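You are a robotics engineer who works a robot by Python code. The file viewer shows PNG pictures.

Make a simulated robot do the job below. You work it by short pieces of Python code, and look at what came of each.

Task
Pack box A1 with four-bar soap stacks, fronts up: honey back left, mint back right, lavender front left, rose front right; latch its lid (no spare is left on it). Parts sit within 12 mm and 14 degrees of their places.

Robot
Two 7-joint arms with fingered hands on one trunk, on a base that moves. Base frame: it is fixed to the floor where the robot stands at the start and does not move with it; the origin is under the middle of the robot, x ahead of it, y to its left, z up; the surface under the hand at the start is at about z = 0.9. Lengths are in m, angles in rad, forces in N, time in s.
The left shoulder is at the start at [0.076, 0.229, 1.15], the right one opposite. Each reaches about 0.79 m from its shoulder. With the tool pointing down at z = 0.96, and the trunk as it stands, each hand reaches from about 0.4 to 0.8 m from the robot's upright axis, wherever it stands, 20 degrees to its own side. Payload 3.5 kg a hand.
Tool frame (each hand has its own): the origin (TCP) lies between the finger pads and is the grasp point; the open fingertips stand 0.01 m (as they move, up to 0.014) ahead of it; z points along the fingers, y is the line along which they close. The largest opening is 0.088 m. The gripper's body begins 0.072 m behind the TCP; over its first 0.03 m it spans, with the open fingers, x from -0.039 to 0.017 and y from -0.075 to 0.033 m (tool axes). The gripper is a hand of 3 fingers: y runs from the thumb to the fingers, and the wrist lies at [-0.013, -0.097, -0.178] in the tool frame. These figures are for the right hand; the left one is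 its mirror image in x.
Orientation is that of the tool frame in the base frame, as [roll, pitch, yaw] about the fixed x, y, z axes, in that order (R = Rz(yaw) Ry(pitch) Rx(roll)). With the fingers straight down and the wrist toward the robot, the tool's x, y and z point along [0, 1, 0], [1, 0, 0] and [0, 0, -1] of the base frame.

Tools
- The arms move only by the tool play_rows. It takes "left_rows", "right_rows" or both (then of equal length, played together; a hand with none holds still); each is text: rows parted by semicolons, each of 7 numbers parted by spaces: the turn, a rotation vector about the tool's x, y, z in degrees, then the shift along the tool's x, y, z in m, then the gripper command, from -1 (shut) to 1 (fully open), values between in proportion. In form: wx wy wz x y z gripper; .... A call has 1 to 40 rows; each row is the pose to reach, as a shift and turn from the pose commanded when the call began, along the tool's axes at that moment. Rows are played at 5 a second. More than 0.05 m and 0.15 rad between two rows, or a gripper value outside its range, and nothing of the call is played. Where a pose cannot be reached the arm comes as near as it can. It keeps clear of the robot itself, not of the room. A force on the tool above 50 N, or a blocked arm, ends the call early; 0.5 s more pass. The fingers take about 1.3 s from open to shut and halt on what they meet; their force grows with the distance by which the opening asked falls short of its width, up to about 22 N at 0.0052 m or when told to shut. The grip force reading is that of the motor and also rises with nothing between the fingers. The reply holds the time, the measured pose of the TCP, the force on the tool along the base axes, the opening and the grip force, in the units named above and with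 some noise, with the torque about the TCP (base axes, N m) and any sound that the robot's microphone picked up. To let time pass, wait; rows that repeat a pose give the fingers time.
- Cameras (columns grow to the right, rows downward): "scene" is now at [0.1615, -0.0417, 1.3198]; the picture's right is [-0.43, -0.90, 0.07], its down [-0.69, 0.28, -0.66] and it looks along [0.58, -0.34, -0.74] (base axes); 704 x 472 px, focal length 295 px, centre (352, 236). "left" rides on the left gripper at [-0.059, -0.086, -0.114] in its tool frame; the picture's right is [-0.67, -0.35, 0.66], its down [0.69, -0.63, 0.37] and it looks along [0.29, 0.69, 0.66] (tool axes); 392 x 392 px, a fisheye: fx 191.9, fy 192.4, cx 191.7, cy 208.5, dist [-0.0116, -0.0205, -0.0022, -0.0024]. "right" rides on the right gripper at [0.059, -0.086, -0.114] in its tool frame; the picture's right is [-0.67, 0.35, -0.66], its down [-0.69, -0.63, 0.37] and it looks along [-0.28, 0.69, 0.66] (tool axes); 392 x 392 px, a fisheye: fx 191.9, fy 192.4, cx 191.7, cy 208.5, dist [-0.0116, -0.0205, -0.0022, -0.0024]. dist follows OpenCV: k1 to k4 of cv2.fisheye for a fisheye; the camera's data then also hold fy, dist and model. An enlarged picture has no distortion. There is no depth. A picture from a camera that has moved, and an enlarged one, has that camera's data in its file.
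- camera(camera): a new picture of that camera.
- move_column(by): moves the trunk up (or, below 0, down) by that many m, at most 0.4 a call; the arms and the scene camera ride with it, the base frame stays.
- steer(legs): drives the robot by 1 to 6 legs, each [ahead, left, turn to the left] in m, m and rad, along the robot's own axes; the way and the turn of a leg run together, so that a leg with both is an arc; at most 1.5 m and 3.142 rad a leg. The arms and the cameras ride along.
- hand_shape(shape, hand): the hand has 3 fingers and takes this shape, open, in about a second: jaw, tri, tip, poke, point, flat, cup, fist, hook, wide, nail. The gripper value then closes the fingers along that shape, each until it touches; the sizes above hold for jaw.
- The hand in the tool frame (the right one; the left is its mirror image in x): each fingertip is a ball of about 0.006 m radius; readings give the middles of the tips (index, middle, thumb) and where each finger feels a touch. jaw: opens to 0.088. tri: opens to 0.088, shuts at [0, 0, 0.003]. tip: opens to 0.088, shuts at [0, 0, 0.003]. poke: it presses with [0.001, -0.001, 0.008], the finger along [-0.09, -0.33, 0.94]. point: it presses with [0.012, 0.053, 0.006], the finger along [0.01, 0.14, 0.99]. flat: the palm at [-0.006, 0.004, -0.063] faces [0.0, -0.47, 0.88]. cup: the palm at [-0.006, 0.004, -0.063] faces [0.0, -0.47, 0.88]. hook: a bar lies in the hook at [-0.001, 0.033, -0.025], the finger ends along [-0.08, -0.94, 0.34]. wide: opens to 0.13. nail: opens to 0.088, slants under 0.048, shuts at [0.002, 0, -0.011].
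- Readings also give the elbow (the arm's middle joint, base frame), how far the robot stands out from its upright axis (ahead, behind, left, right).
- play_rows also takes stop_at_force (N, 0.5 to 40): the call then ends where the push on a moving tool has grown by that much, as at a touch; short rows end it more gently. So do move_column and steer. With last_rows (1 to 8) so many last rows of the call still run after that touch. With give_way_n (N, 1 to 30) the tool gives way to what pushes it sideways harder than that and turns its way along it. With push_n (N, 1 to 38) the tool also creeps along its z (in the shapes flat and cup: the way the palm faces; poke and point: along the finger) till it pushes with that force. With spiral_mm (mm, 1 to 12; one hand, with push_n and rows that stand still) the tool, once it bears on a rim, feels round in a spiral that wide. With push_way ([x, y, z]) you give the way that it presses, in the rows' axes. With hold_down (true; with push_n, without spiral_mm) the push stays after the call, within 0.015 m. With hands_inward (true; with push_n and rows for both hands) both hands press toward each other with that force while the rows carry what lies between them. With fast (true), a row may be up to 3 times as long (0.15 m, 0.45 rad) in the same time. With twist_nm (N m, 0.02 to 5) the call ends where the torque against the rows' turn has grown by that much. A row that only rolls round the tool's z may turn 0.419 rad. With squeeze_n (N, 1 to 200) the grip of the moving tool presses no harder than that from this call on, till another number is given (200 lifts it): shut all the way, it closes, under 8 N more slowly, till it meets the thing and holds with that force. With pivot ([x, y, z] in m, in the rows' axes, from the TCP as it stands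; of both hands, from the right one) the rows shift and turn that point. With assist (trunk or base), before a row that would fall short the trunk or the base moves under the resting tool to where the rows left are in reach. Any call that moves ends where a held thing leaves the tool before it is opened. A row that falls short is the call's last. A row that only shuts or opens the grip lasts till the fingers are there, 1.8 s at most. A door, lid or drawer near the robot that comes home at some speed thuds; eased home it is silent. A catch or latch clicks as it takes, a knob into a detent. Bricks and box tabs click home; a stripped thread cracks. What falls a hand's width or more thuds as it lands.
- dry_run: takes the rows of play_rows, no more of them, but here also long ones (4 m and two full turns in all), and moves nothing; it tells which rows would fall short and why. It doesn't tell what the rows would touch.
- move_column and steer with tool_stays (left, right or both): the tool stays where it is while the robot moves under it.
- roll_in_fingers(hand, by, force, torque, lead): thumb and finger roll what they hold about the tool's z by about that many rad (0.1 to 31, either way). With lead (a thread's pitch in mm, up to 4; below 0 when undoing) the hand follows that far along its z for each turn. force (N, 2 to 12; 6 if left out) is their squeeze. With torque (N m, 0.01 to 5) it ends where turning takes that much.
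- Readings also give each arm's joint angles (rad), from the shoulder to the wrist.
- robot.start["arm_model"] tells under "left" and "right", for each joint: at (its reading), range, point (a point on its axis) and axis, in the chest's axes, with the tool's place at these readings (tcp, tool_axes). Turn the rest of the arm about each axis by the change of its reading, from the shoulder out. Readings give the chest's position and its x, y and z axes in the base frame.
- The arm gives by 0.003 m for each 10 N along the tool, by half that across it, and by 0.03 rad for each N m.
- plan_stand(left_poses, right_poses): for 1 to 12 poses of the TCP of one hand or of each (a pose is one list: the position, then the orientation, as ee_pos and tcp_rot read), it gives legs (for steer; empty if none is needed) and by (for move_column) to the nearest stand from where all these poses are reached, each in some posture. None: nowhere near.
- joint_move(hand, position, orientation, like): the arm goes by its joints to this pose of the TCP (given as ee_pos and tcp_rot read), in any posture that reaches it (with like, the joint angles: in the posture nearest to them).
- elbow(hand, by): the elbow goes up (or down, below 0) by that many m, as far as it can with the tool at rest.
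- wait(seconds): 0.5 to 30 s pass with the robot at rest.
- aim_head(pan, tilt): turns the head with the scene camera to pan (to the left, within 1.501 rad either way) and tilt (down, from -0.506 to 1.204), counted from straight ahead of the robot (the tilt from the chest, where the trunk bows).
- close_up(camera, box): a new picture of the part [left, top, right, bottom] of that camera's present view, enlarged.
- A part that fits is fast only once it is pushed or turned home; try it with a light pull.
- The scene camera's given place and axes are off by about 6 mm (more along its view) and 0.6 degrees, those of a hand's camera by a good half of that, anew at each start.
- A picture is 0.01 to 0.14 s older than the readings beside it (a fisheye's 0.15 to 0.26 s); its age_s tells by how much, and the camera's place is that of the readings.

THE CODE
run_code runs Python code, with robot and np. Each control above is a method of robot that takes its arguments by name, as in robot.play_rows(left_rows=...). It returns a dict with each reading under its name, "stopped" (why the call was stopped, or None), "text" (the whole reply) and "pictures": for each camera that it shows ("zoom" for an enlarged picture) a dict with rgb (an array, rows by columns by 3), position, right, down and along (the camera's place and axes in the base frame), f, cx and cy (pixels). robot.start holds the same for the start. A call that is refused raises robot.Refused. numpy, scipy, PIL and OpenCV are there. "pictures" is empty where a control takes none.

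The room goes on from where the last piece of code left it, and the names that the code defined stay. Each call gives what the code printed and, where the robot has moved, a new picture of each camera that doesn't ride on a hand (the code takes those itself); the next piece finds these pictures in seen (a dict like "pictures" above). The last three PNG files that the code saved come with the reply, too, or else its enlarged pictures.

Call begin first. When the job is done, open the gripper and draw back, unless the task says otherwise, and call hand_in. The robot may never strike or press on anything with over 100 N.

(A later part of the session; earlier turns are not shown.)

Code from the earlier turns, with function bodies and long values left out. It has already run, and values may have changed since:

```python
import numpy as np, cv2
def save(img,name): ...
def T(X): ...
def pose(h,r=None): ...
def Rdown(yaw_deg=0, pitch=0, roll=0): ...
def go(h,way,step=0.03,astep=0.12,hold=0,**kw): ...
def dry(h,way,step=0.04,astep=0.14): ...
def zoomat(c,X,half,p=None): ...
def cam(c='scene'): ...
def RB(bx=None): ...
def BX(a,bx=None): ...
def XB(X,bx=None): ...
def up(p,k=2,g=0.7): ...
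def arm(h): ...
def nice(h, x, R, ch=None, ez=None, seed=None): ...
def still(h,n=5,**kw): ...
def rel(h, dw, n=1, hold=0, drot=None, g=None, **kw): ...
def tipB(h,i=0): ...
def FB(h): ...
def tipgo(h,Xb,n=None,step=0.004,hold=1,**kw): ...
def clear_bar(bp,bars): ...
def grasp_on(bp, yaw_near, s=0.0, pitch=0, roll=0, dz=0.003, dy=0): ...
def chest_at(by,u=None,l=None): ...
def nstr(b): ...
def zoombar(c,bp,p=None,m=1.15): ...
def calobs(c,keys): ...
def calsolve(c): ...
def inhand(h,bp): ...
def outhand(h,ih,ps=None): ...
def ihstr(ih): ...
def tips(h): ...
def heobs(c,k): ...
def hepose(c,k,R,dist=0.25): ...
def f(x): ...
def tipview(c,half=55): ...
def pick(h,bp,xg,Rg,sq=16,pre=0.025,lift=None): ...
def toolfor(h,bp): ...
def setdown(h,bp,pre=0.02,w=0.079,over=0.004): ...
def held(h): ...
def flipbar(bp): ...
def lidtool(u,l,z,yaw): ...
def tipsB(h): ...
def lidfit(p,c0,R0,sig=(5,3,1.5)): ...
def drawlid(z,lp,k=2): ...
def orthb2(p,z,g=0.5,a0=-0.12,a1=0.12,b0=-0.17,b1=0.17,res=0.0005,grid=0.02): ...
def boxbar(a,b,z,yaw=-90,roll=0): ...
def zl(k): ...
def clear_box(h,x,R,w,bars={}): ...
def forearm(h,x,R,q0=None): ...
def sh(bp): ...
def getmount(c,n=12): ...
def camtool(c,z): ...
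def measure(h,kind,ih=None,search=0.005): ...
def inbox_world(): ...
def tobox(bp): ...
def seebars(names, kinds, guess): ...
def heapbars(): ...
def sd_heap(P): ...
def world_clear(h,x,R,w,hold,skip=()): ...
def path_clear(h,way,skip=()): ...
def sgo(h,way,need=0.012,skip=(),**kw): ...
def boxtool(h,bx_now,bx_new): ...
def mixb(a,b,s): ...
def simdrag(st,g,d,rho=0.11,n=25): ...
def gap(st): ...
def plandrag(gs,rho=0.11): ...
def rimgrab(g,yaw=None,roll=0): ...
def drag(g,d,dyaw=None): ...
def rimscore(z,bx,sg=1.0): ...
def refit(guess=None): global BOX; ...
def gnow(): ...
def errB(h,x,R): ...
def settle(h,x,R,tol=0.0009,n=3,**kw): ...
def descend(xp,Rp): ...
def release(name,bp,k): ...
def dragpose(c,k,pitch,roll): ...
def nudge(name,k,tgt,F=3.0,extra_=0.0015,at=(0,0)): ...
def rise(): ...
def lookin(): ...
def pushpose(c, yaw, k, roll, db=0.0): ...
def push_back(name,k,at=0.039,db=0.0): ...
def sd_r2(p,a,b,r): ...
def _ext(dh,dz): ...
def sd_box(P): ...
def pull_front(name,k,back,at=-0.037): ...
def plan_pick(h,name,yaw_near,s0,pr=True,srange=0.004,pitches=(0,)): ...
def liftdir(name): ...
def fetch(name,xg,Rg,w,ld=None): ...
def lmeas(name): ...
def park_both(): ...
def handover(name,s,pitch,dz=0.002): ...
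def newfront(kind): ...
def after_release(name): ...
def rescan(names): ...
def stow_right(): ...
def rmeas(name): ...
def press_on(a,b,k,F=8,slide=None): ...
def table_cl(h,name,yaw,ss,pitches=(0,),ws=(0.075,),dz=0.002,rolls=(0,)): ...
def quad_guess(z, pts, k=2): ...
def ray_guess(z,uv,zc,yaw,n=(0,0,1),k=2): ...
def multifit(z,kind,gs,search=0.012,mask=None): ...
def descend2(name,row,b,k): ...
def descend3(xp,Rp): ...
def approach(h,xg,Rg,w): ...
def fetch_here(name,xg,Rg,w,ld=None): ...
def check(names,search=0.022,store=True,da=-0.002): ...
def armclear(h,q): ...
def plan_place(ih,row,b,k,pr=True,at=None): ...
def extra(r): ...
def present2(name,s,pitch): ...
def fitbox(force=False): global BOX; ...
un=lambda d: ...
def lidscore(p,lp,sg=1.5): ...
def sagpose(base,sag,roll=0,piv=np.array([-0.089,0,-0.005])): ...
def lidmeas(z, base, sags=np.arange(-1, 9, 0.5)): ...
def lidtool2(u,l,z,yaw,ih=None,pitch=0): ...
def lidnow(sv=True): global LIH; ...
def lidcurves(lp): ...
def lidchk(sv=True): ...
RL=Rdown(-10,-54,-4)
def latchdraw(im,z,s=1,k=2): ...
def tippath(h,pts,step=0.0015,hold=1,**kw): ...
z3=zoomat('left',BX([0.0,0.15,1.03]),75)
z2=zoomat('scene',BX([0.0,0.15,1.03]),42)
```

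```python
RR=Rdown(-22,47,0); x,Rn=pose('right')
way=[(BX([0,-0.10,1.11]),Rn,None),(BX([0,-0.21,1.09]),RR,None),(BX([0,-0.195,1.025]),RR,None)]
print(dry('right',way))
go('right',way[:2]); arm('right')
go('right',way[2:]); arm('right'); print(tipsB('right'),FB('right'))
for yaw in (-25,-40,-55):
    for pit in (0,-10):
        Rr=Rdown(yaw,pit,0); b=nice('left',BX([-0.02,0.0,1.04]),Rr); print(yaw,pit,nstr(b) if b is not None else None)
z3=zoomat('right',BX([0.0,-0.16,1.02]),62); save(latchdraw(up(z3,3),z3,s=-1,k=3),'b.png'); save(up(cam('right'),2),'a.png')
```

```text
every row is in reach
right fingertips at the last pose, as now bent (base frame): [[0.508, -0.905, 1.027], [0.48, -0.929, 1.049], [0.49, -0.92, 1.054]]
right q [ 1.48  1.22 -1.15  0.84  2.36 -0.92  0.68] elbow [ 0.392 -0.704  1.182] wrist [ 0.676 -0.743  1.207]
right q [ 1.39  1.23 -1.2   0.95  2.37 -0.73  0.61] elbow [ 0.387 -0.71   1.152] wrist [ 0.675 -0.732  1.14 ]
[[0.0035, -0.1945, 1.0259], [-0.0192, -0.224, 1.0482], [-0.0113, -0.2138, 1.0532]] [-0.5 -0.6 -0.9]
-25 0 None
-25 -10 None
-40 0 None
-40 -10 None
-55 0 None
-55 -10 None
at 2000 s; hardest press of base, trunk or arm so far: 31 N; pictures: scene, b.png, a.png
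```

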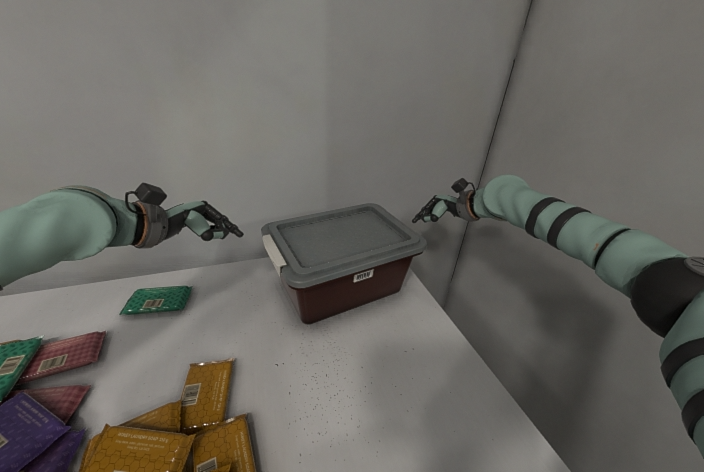

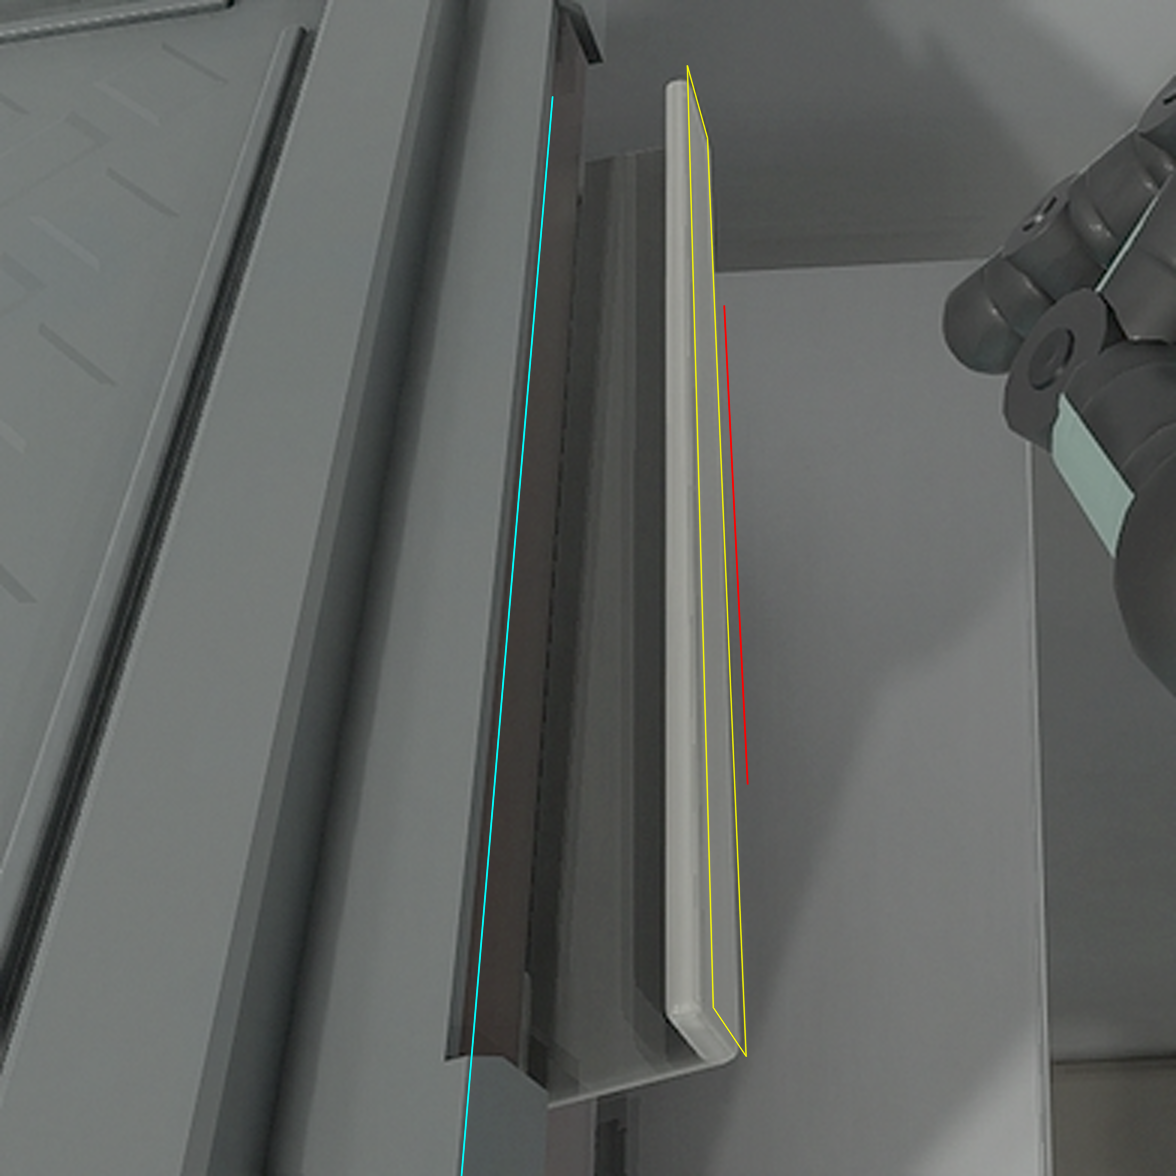

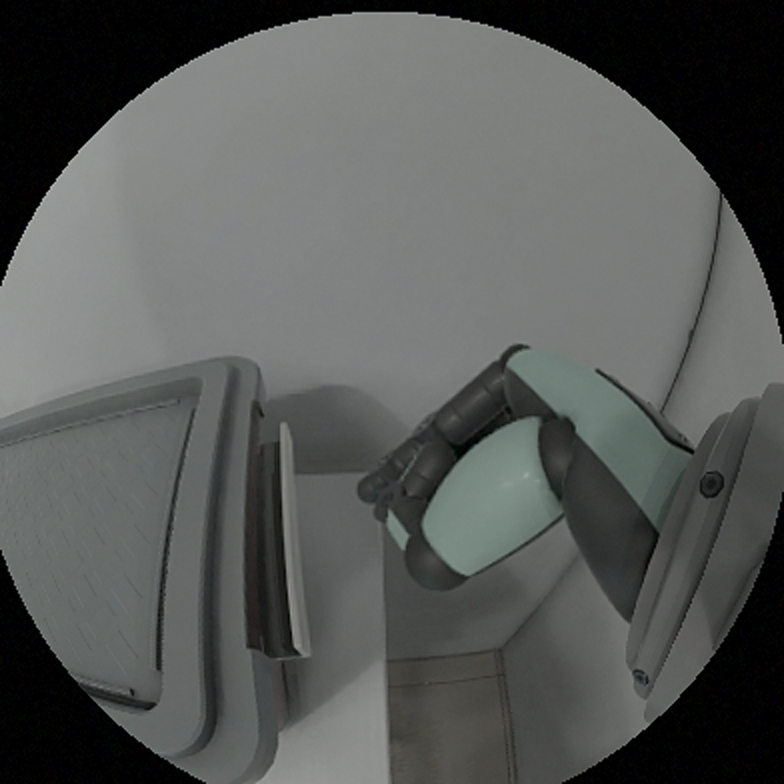

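```python
for Pb in ([-0.02,0.0,1.04],[-0.03,0.03,1.04]):
  for yaw in (-25,-40,-55):
    for pit,rl in ((-5,-15),(-5,-28),(-15,-20)):
        Rr=Rdown(yaw,pit,rl); b=nice('left',BX(Pb),Rr); fd=RB().T@Rr@np.array([0.09,-0.33,0.94])
        print(Pb,yaw,pit,rl,fd.round(2),nstr(b) if b is not None else None)
```

```text
[-0.02, 0.0, 1.04] -25 -5 -15 [-0.06  0.05 -1.  ] [ 1.97  0.01 -1.52  0.54  1.64 -0.84  0.95] elbow [ 0.45 -0.16  1.18] mg 0.42
[-0.02, 0.0, 1.04] -25 -5 -28 [ 0.12 -0.08 -0.99] [ 1.81  0.14 -1.32  0.91  0.92 -0.87  1.41] elbow [ 0.47 -0.11  1.16] mg 0.55
[-0.02, 0.0, 1.04] -25 -15 -20 [-0.09 -0.15 -0.99] [ 1.89  0.15 -1.43  0.78  1.36 -0.72  1.21] elbow [ 0.47 -0.12  1.18] mg 0.55
[-0.02, 0.0, 1.04] -40 -5 -15 [-0.05  0.06 -1.  ] [ 1.92  0.01 -1.36  0.41  1.9  -0.8   0.35] elbow [ 0.45 -0.16  1.17] mg 0.41
[-0.02, 0.0, 1.04] -40 -5 -28 [ 0.1  -0.11 -0.99] [ 1.79  0.2  -1.31  0.87  1.2  -0.58  0.87] elbow [ 0.47 -0.1   1.15] mg 0.60
[-0.02, 0.0, 1.04] -40 -15 -20 [-0.12 -0.12 -0.99] [ 1.85  0.13 -1.35  0.62  1.86 -0.64  0.45] elbow [ 0.47 -0.12  1.16] mg 0.53
[-0.02, 0.0, 1.04] -55 -5 -15 [-0.03  0.07 -1.  ] None
[-0.02, 0.0, 1.04] -55 -5 -28 [ 0.07 -0.13 -0.99] [ 1.75  0.15 -1.19  0.66  1.94 -0.57 -0.1 ] elbow [ 0.47 -0.11  1.14] mg 0.56
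[-0.02, 0.0, 1.04] -55 -15 -20 [-0.15 -0.08 -0.99] None
[-0.03, 0.03, 1.04] -25 -5 -15 [-0.06  0.05 -1.  ] [ 1.93  0.22 -1.46  0.91  1.44 -0.92  1.2 ] elbow [ 0.47 -0.1   1.19] mg 0.62
[-0.03, 0.03, 1.04] -25 -5 -28 [ 0.12 -0.08 -0.99] [ 1.68  0.24 -1.16  1.15  0.82 -1.04  1.43] elbow [ 0.48 -0.07  1.13] mg 0.65
[-0.03, 0.03, 1.04] -25 -15 -20 [-0.09 -0.15 -0.99] [ 1.71  0.26 -1.14  1.05  1.11 -0.96  1.3 ] elbow [ 0.48 -0.07  1.14] mg 0.66
[-0.03, 0.03, 1.04] -40 -5 -15 [-0.05  0.06 -1.  ] [ 1.77  0.21 -1.13  0.84  1.49 -0.93  0.66] elbow [ 0.48 -0.09  1.16] mg 0.61
[-0.03, 0.03, 1.04] -40 -5 -28 [ 0.1  -0.11 -0.99] [ 1.64  0.3  -1.1   1.11  1.03 -0.76  0.93] elbow [ 0.48 -0.05  1.12] mg 0.70
[-0.03, 0.03, 1.04] -40 -15 -20 [-0.12 -0.12 -0.99] [ 1.69  0.26 -1.08  0.93  1.46 -0.8   0.7 ] elbow [ 0.48 -0.07  1.14] mg 0.66
[-0.03, 0.03, 1.04] -55 -5 -15 [-0.03  0.07 -1.  ] [ 1.83  0.18 -1.23  0.63  2.05 -0.88  0.03] elbow [ 0.47 -0.11  1.17] mg 0.58
[-0.03, 0.03, 1.04] -55 -5 -28 [ 0.07 -0.13 -0.99] [ 1.61  0.27 -0.99  0.95  1.56 -0.68  0.17] elbow [ 0.48 -0.06  1.11] mg 0.67
[-0.03, 0.03, 1.04] -55 -15 -20 [-0.15 -0.08 -0.99] [ 1.75  0.21 -1.14  0.65  2.13 -0.82 -0.02] elbow [ 0.48 -0.09  1.15] mg 0.61
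at 2000 s; hardest press of base, trunk or arm so far: 31 N; pictures: none, as the robot has not moved
```

```python
RH=Rdown(-30,-6,-22)
way=[(BX([-0.01,0.17,1.11]),RH,None),(BX([-0.02,0.02,1.10]),RH,None),(BX([-0.02,0.012,1.062]),RH,None)]
d=dry('left',way); print(d)
if 'every row' in d:
    go('left',way); arm('left'); print(tipsB('left'))
    r=rel('left',[0,0,-0.026],n=13,stop_at_force=2.5); print(tipsB('left'),FB('left'))
    x,R=pose('left'); pwl=list(R.T@np.array([0,0,-1.0]))
    r=still('left',8,push_n=9,push_way=pwl,hold_down=True); print(tipsB('left'),FB('left'))
    tipgo('right',[0,-0.176,1.019],step=0.006)
    tipgo('right',[0,-0.162,1.019],step=0.001,hold=0,stop_at_force=1.8)
z3=zoomat('right',BX([0.0,-0.16,1.02]),75); save(latchdraw(up(z3,3),z3,s=-1,k=3),'b.png'); lp,z=lidchk()
```

```text
every row is in reach
left fingertips at the last pose, as now bent (base frame): [[0.531, -0.701, 1.062], [0.531, -0.678, 1.098], [0.521, -0.687, 1.096]]
left q [ 1.91  0.2  -1.43  0.85  1.33 -0.76  1.11] elbow [ 0.464 -0.108  1.195] wrist [ 0.639 -0.339  1.19 ]
[[-0.0179, 0.006, 1.0593], [-0.0234, 0.0291, 1.0955], [-0.0304, 0.0176, 1.0932]]
STOPPED: stopped in row 13 (left hand): the force on the tool changed by as much as was asked; the commanded pose now lies on the row's line, as far along as the tool got
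[[-0.0189, 0.0081, 1.0396], [-0.0244, 0.0312, 1.0758], [-0.0314, 0.0196, 1.0735]] [-0.4  0.   0.1]
[[-0.0195, 0.0063, 1.0402], [-0.0259, 0.0312, 1.0748], [-0.0329, 0.0197, 1.0725]] [ 0.4 -1.2 10.6]
right tip [ 0.0013 -0.1779  1.0182] [-0.3  0.8  0.4] None
STOPPED: stopped in row 13 (right hand): the force on the tool changed by as much as was asked; the commanded pose now lies on the row's line, as far along as the tool got
right tip [-0.0014 -0.1646  1.0185] [ 0.  -1.  -0.5] [[0.0056, -0.0014, 0.0051], None, None]
grid [3.67 0.   0.  ] refined [ 1.1 -1.8 -0.8  0.6  0.5  0.6] 4.6
lid in box [   1.1   -1.8 1042.7] yaw 0.28 n [ 0.004 -0.005  1.   ]
at 2013 s; hardest press of base, trunk or arm so far: 31 N; pictures: scene, b.png, a.png
```

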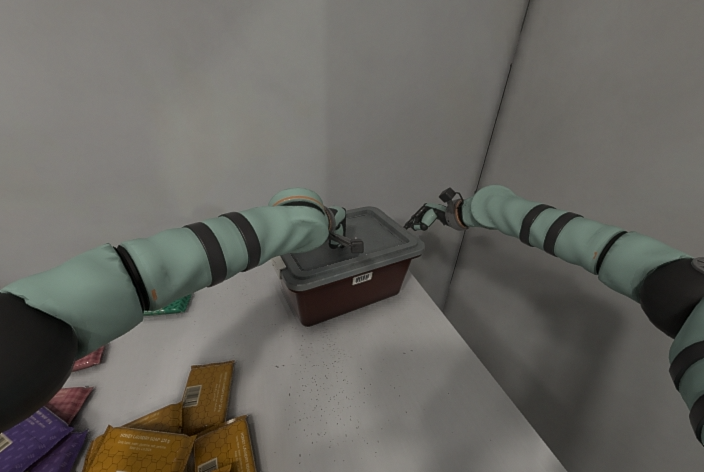

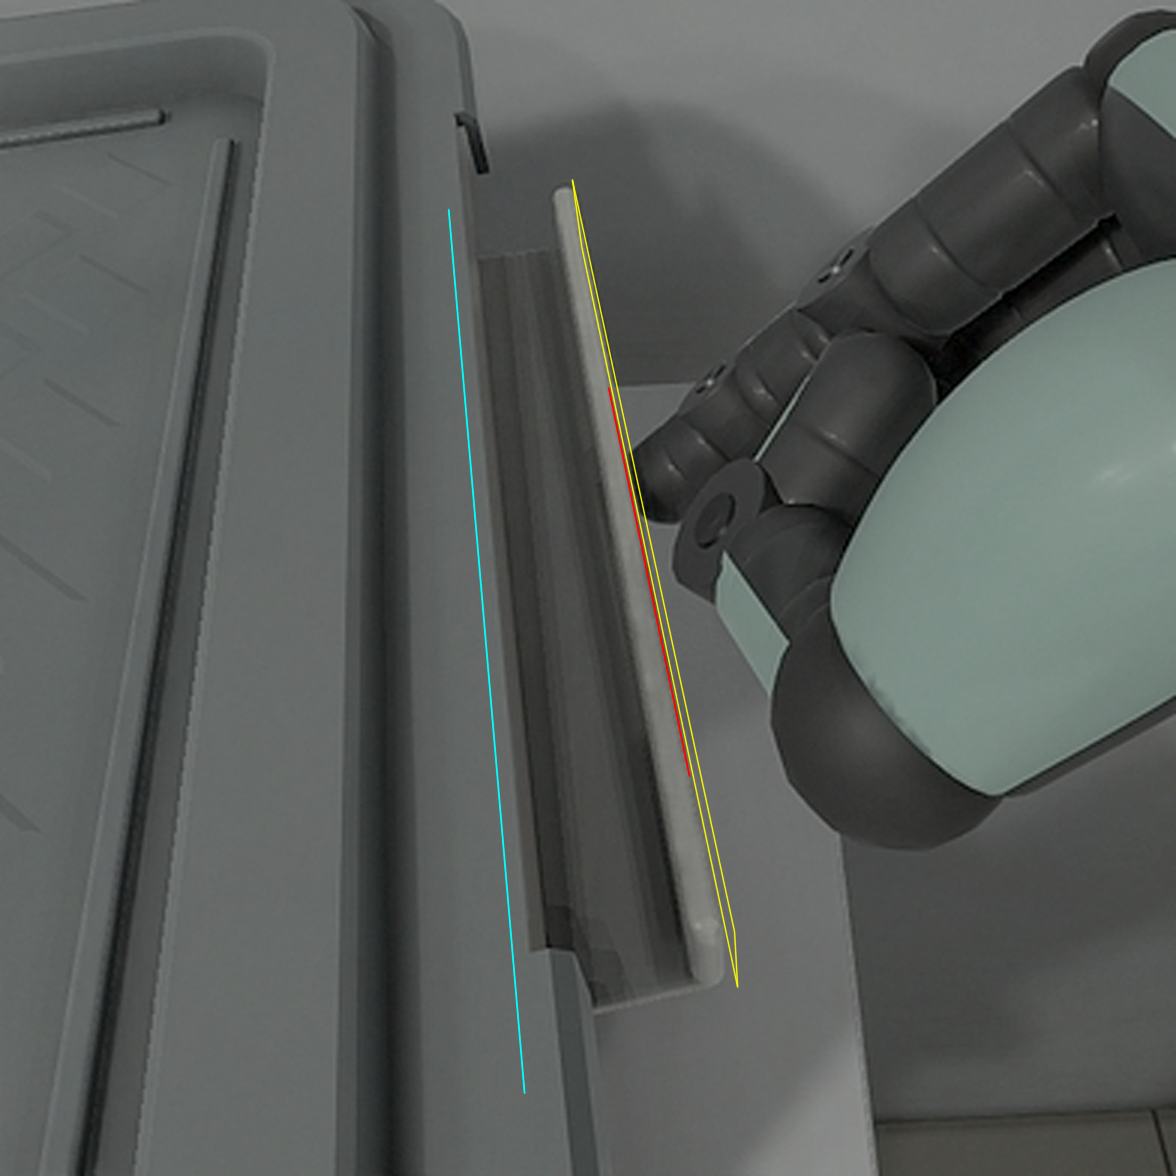

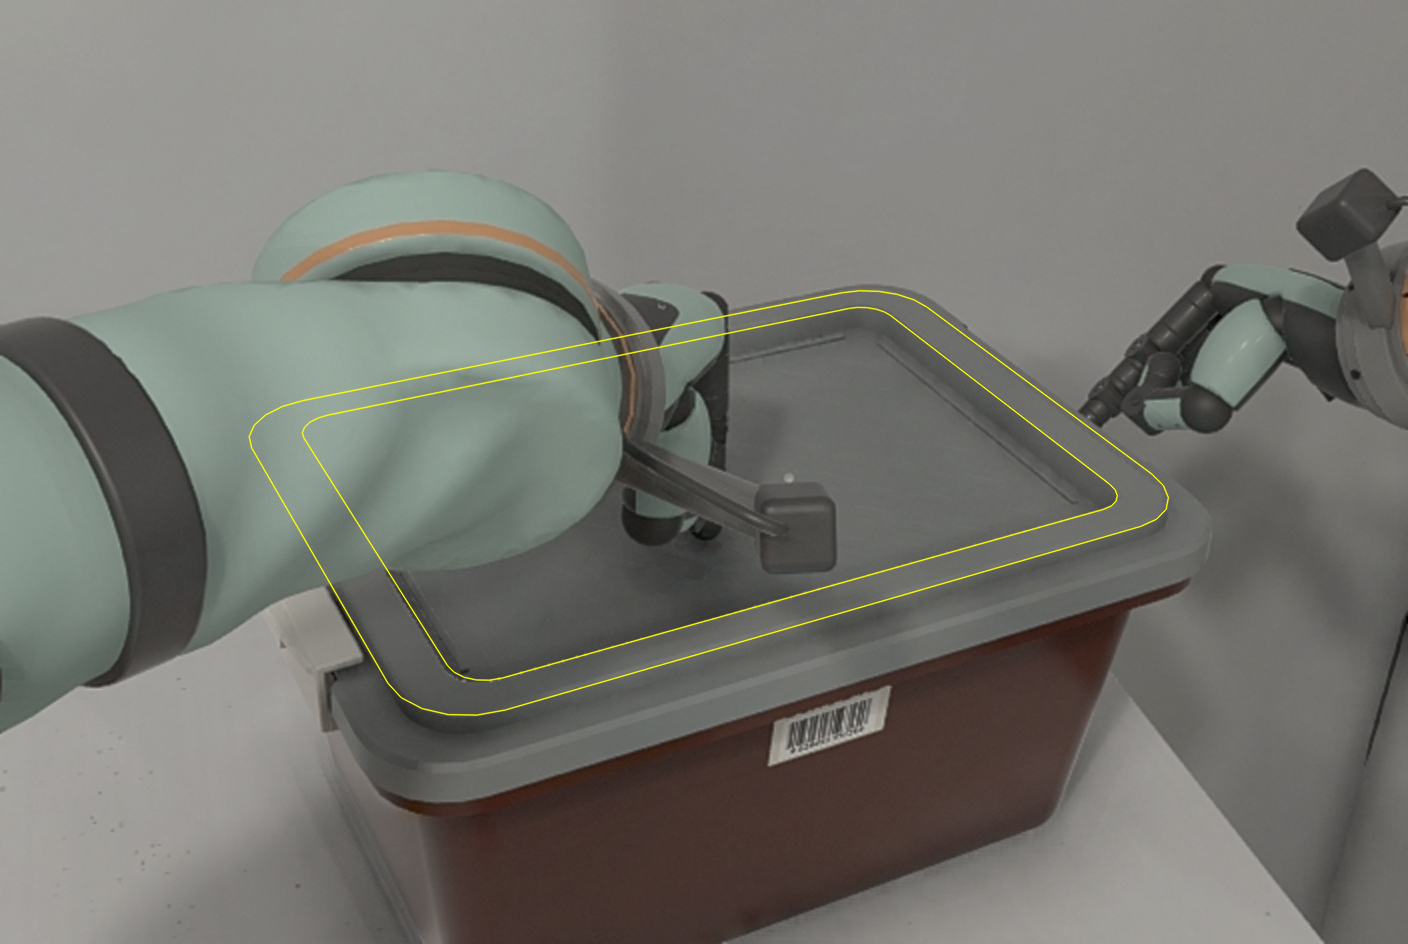

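```python
tippath('right',[[0,-0.171,1.018],[0,-0.170,1.000]],step=0.004)
tippath('right',[[0,-0.160,1.000]],step=0.001,hold=0,stop_at_force=1.8)
t=tipB('right')
tippath('right',[[0,t[1]-0.003,t[2]+0.0066],[0,-0.1645,1.0125],[0,-0.1644,1.018]],step=0.0015,hold=1,stop_at_force=5)
z3=zoomat('right',BX([0.0,-0.155,1.025]),75); save(up(z3,3),'b.png')
z2=zoomat('scene',BX([0.0,-0.15,1.03]),42); save(up(z2,2),'a.png')
```

```text
right tip [ 0.0021 -0.1701  1.0007] [-0.5 -0.4 -1. ] None
right tip [ 0.0025 -0.1613  0.9991] [0.4 0.3 0.2] None
right tip [-0.0015 -0.1653  1.0184] [-0.2 -1.3 -1.1] [[0.0036, -0.0018, 0.0062], None, None]
at 2022 s; hardest press of base, trunk or arm so far: 31 N; pictures: scene, b.png, a.png
```

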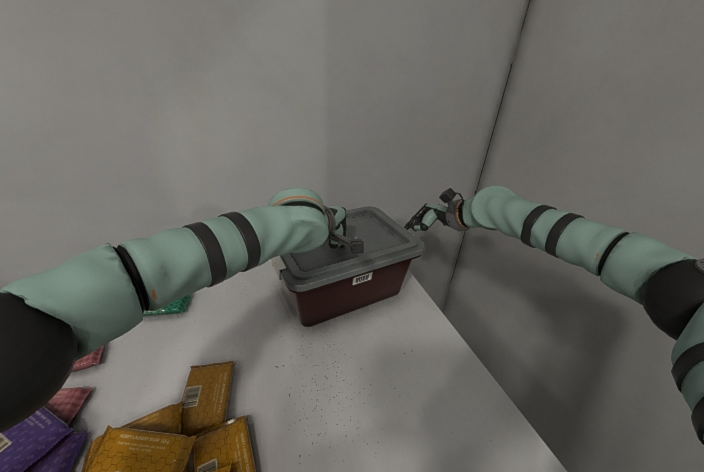

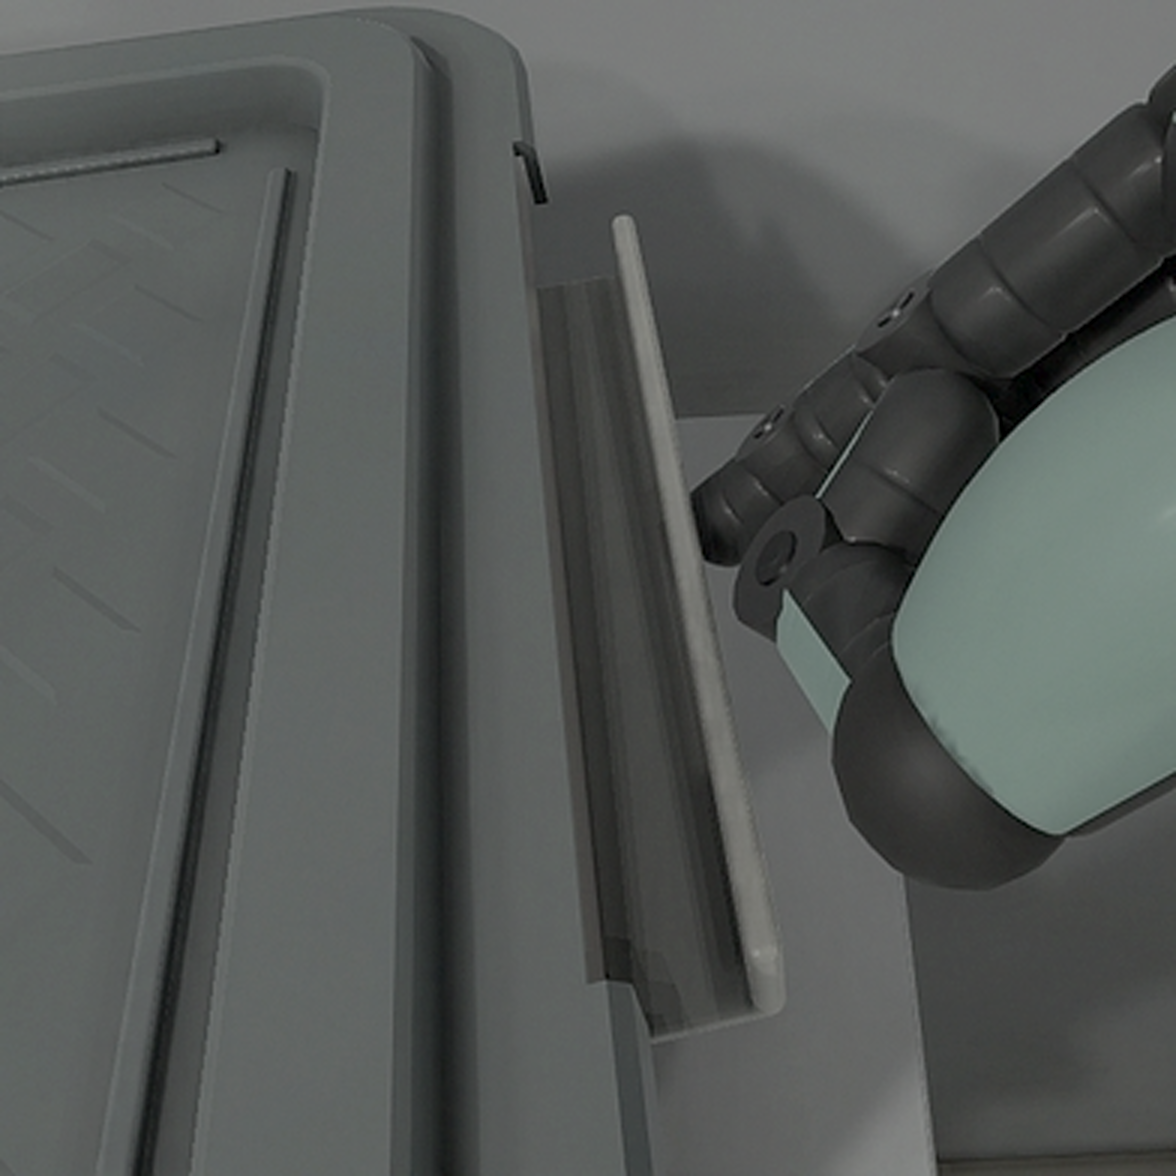

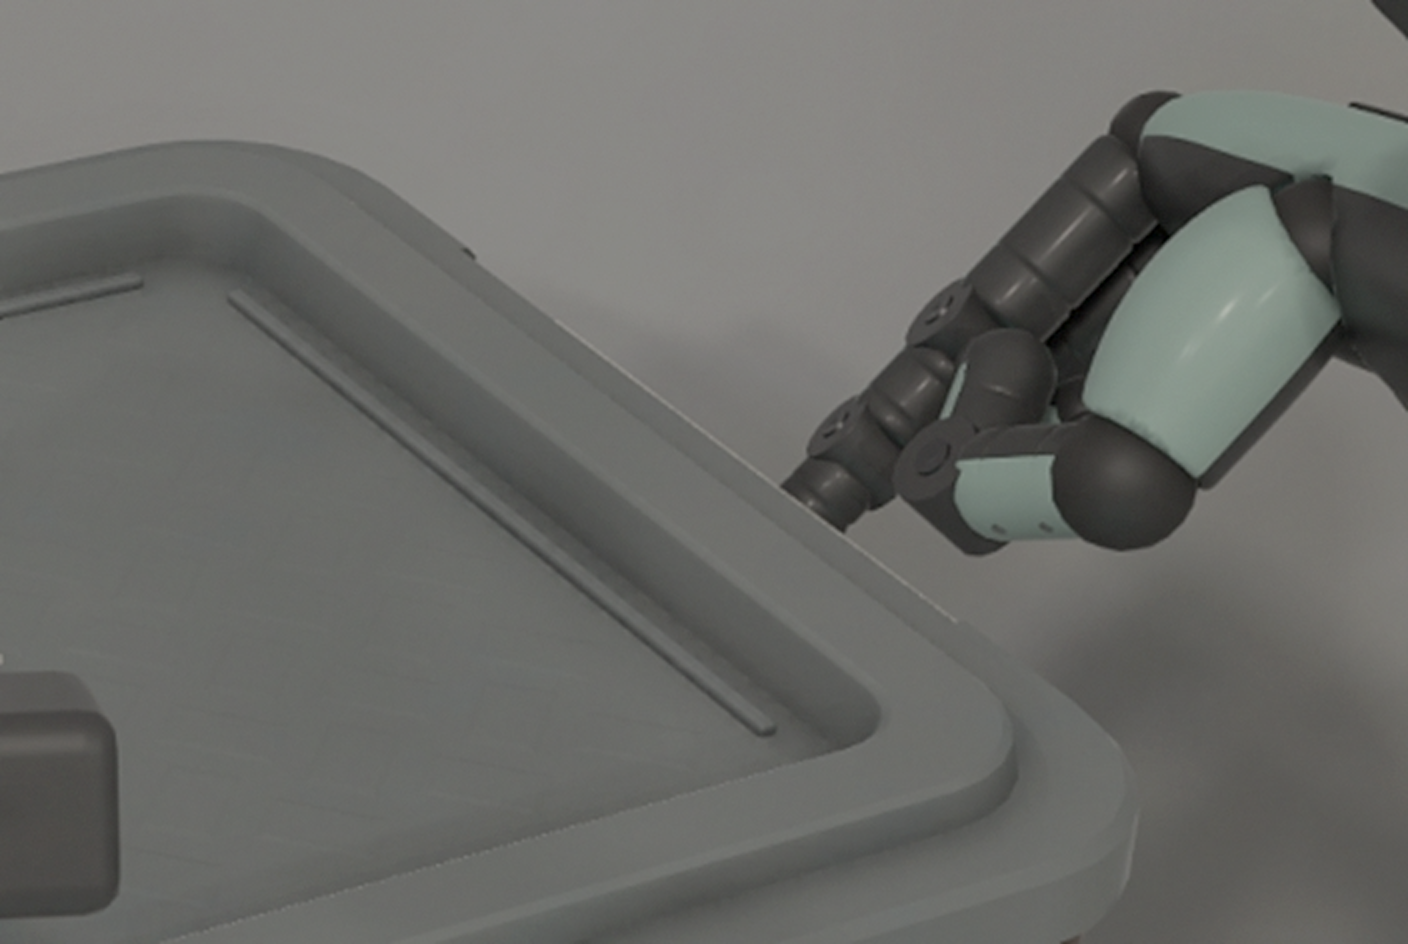

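```python
tippath('right',[[0,-0.170,1.018],[0,-0.168,1.000]],step=0.004)
r=tippath('right',[[0,-0.153,1.000]],step=0.001,hold=0,stop_at_force=1.8)
z3=zoomat('right',BX([0.0,-0.155,1.02]),75); save(up(z3,3),'b.png')
```

```text
right tip [-0.0003 -0.1658  1.0004] [ 0.3 -0.3  0.5] None
STOPPED: stopped in row 8 (right hand): the force on the tool changed by as much as was asked; the commanded pose now lies on the row's line, as far along as the tool got
right tip [-0.0008 -0.1601  1.0003] [-0.1 -0.  -0.9] [None, None, [0.0062, -0.0209, -0.0186]]
at 2027 s; hardest press of base, trunk or arm so far: 31 N; pictures: scene, b.png
```

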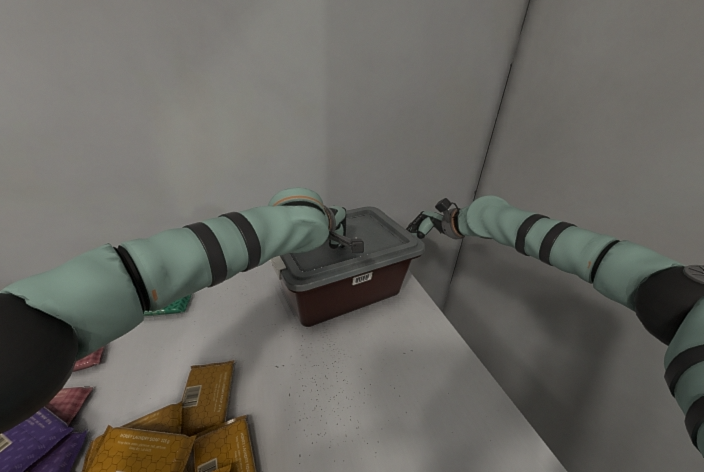

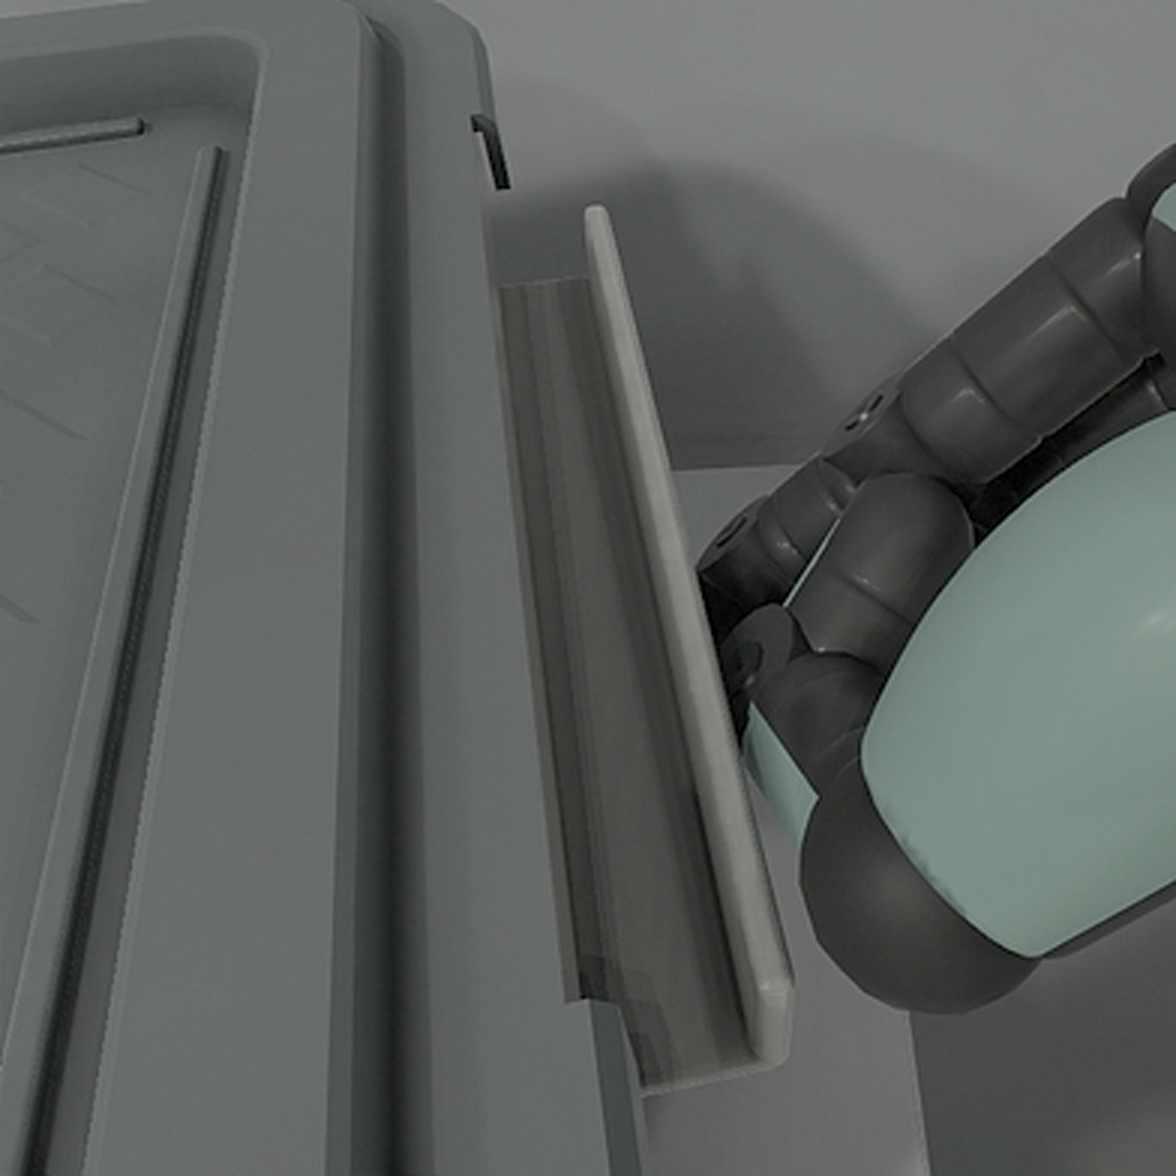

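```python
tippath('right',[[0,-0.18,1.003]],step=0.005)
K=np.array([0.0062,-0.0209,-0.0186])-np.array([0.0019,0.0004,0.0023])
print('left was',(RB().T@RL@(K*[-1,1,1])).round(4),'now',(RB().T@RR@K).round(4))
for yaw,pit,rl in ((-10,55,-15),(-5,52,-12),(0,50,-15),(-10,55,-5),(-5,55,-20),(0,55,-20)):
    Rr=Rdown(yaw,pit,rl); fd=RB().T@Rr@np.array([-0.09,-0.33,0.94]); b=nice('right',BX([-0.005,-0.166,1.003]),Rr)
    print(yaw,pit,rl,'K',(RB().T@Rr@K).round(4),'tilt %.0f'%np.degrees(np.arctan2(fd[1],-fd[2])),nstr(b) if b is not None else None,'cam',XB(BX([-0.005,-0.16,1.0])+Rr@np.array([0.059,-0.086,-0.114])).round(3))
```

```text
right tip [ 0.0011 -0.1789  1.0031] [ 0.2  0.2 -0.7] None
left was [-0.0168  0.0201  0.0149] now [-0.0246  0.0008  0.0174]
-10 55 -15 K [-0.0277 -0.0001  0.0119] tilt 49 [ 0.94  1.09 -0.56  1.14  1.94 -0.59  0.63] elbow [ 0.36 -0.72  1.07] mg 0.93 cam [-0.124 -0.157  1.099]
-5 52 -12 K [-0.0269 -0.0031  0.0132] tilt 47 [ 1.01  1.03 -0.5   0.98  2.1  -0.84  0.44] elbow [ 0.38 -0.7   1.07] mg 0.76 cam [-0.119 -0.168  1.104]
0 50 -15 K [-0.0271 -0.0038  0.0127] tilt 45 [ 1.02  1.01 -0.47  0.94  2.13 -0.89  0.35] elbow [ 0.38 -0.7   1.07] mg 0.73 cam [-0.121 -0.169  1.102]
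-10 55 -5 K [-0.0261 -0.0044  0.0144] tilt 51 [ 1.05  1.01 -0.51  0.89  2.18 -0.94  0.47] elbow [ 0.39 -0.7   1.07] mg 0.69 cam [-0.113 -0.177  1.109]
-5 55 -20 K [-0.0282 -0.0003  0.0106] tilt 49 [ 0.9   1.06 -0.49  1.14  1.95 -0.59  0.53] elbow [ 0.36 -0.72  1.05] mg 0.92 cam [-0.128 -0.158  1.093]
0 55 -20 K [-0.0281 -0.0028  0.0106] tilt 49 [ 0.92  0.99 -0.39  1.02  2.08 -0.76  0.37] elbow [ 0.37 -0.7   1.05] mg 0.78 cam [-0.128 -0.168  1.093]
at 2028 s; hardest press of base, trunk or arm so far: 31 N; pictures: scene
```

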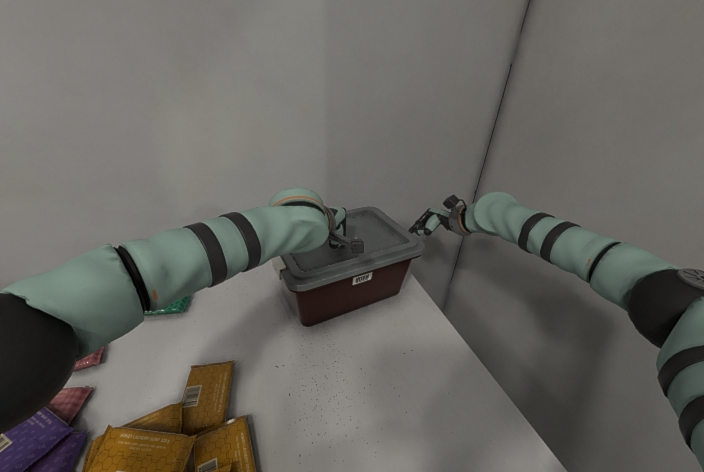

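```python
RR2=Rdown(-2,53,-10); aa=-0.028
b=nice('right',BX([aa,-0.166,1.003]),RR2); print(nstr(b) if b is not None else None,(RB().T@RR2@K).round(4))
way=[(BX([aa,-0.185,1.002]),RR2,None)]
d=dry('right',way+[(BX([aa,-0.155,1.0]),RR2,None),(BX([aa,-0.165,1.04]),RR2,None)]); print(d)
if 'every row' in d:
    go('right',way,stop_at_force=5); arm('right'); print(tipsB('right'))
    tippath('right',[[aa,-0.170,1.001]],step=0.004,stop_at_force=3)
    r=tippath('right',[[aa,-0.153,1.001]],step=0.001,hold=0,stop_at_force=1.8)
z3=zoomat('right',BX([-0.02,-0.155,1.02]),75); save(up(z3,3),'b.png')
```

```text
[ 0.96  1.05 -0.44  0.99  2.2  -0.97  0.4 ] elbow [ 0.37 -0.71  1.06] mg 0.66 [-0.0263 -0.0055  0.0136]
every row is in reach
right fingertips at the last pose, as now bent (base frame): [[0.486, -0.868, 1.04], [0.46, -0.899, 1.058], [0.467, -0.889, 1.064]]
right q [ 1.09  1.16 -0.78  0.91  2.56 -0.89  0.2 ] elbow [ 0.371 -0.718  1.1  ] wrist [ 0.655 -0.763  1.091]
[[-0.0234, -0.1818, 1.0034], [-0.0428, -0.2186, 1.0202], [-0.0372, -0.2064, 1.0266]]
right tip [-0.0311 -0.1701  1.0016] [-0.5 -0.6 -0.1] None
STOPPED: stopped in row 18 (right hand): the force on the tool changed by as much as was asked; the commanded pose now lies on the row's line, as far along as the tool got
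right tip [-0.0273 -0.1558  0.9989] [-1.3 -1.6 -1. ] [[0.0065, 0.0022, -0.0015], None, None]
at 2035 s; hardest press of base, trunk or arm so far: 31 N; pictures: scene, b.png
```

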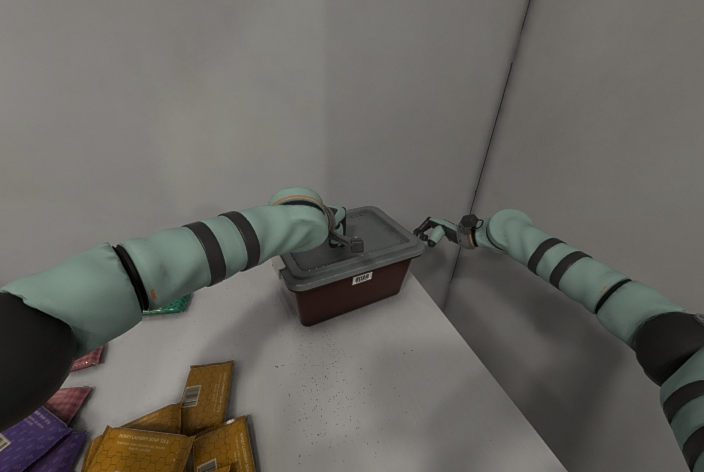

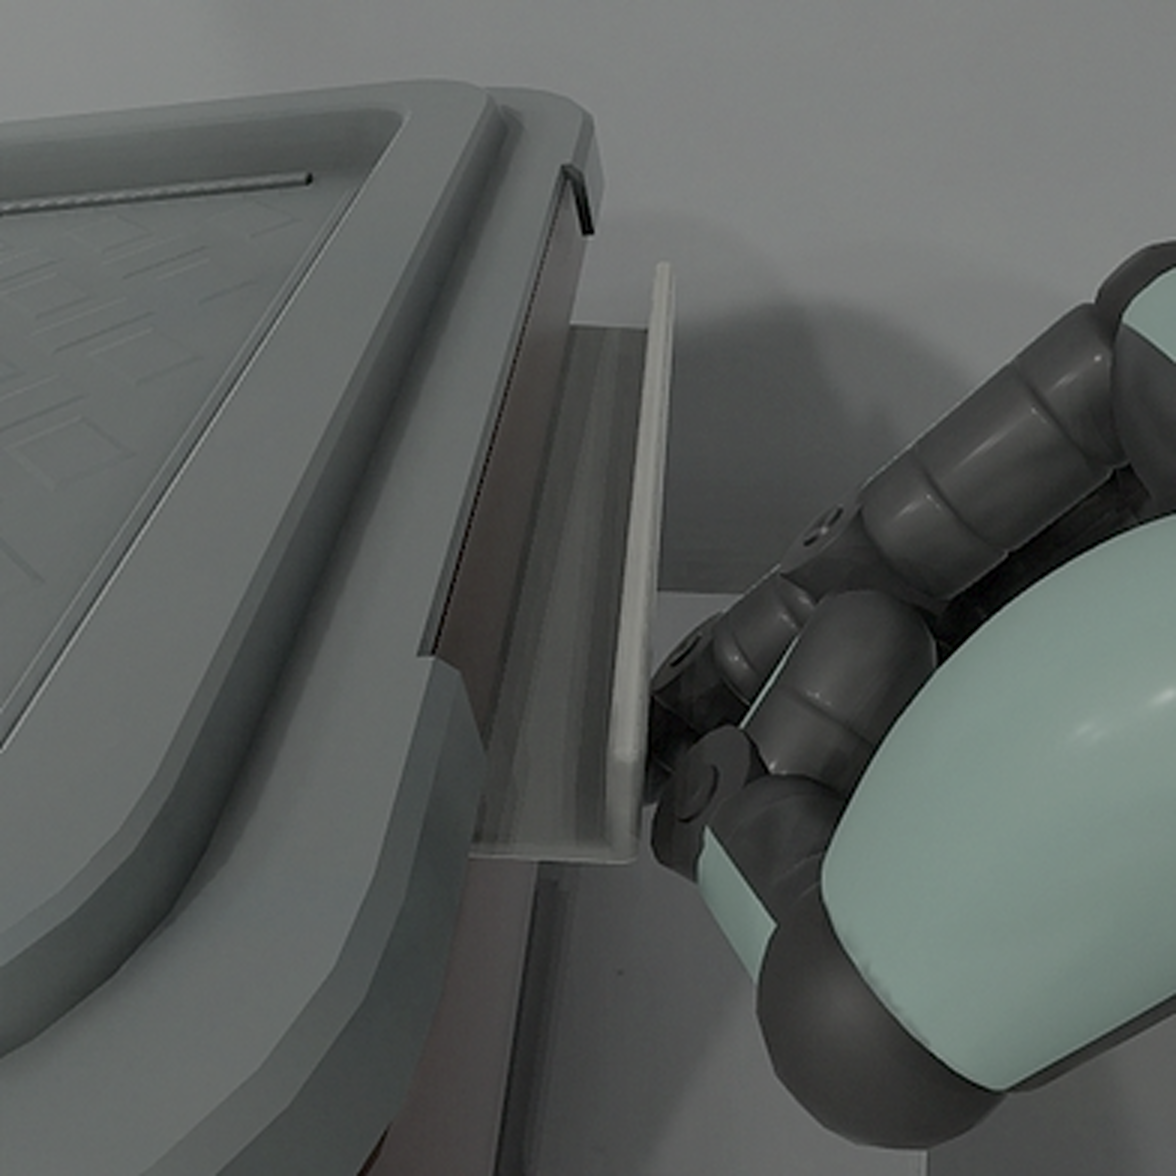

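```python
tippath('right',[[aa,-0.1592,1.0055],[aa,-0.1608,1.0125],[aa,-0.1612,1.018]],step=0.0015,hold=1,stop_at_force=5)
z3=zoomat('right',BX([-0.02,-0.155,1.025]),75); save(up(z3,3),'b.png')
```

```text
right tip [-0.0297 -0.1609  1.0186] [ 0.7 -0.1 -0.5] None
at 2039 s; hardest press of base, trunk or arm so far: 31 N; pictures: scene, b.png
```

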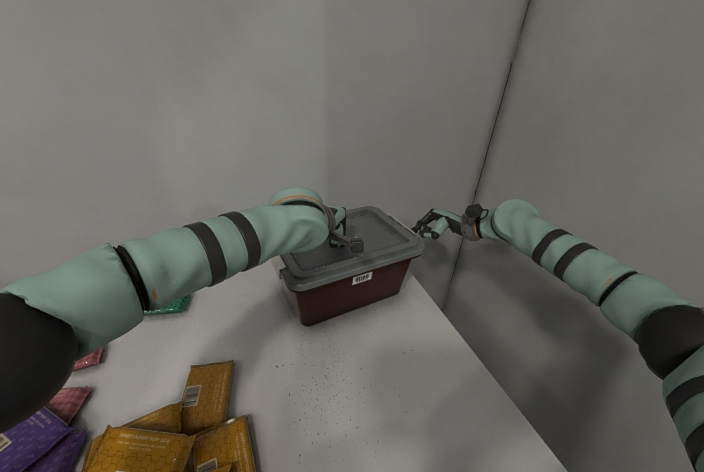

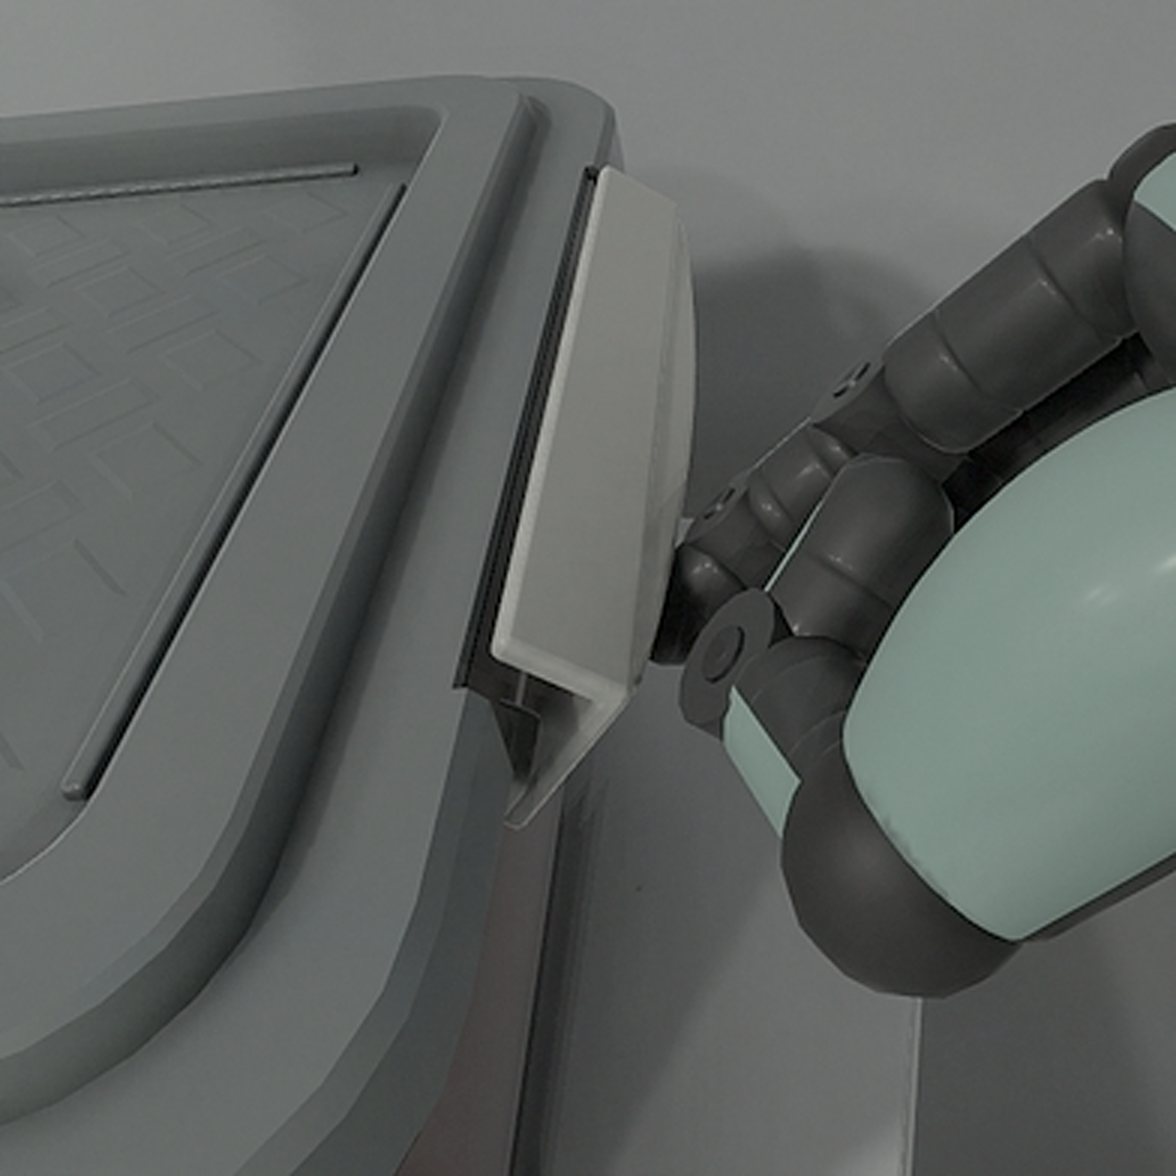

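```python
r=tippath('right',[[aa,-0.1612,1.024],[aa,-0.160,1.030],[aa,-0.1588,1.033]],step=0.0012,hold=1,stop_at_force=5)
z3=zoomat('right',BX([-0.02,-0.15,1.03]),75); save(up(z3,3),'b.png')
z2=zoomat('scene',BX([0.0,-0.15,1.03]),42); save(up(z2,2),'a.png')
```

```text
heard: click
right tip [-0.0274 -0.1587  1.0325] [ 0.7  0.6 -0.8] None
at 2042 s; hardest press of base, trunk or arm so far: 31 N; pictures: scene, b.png, a.png
```

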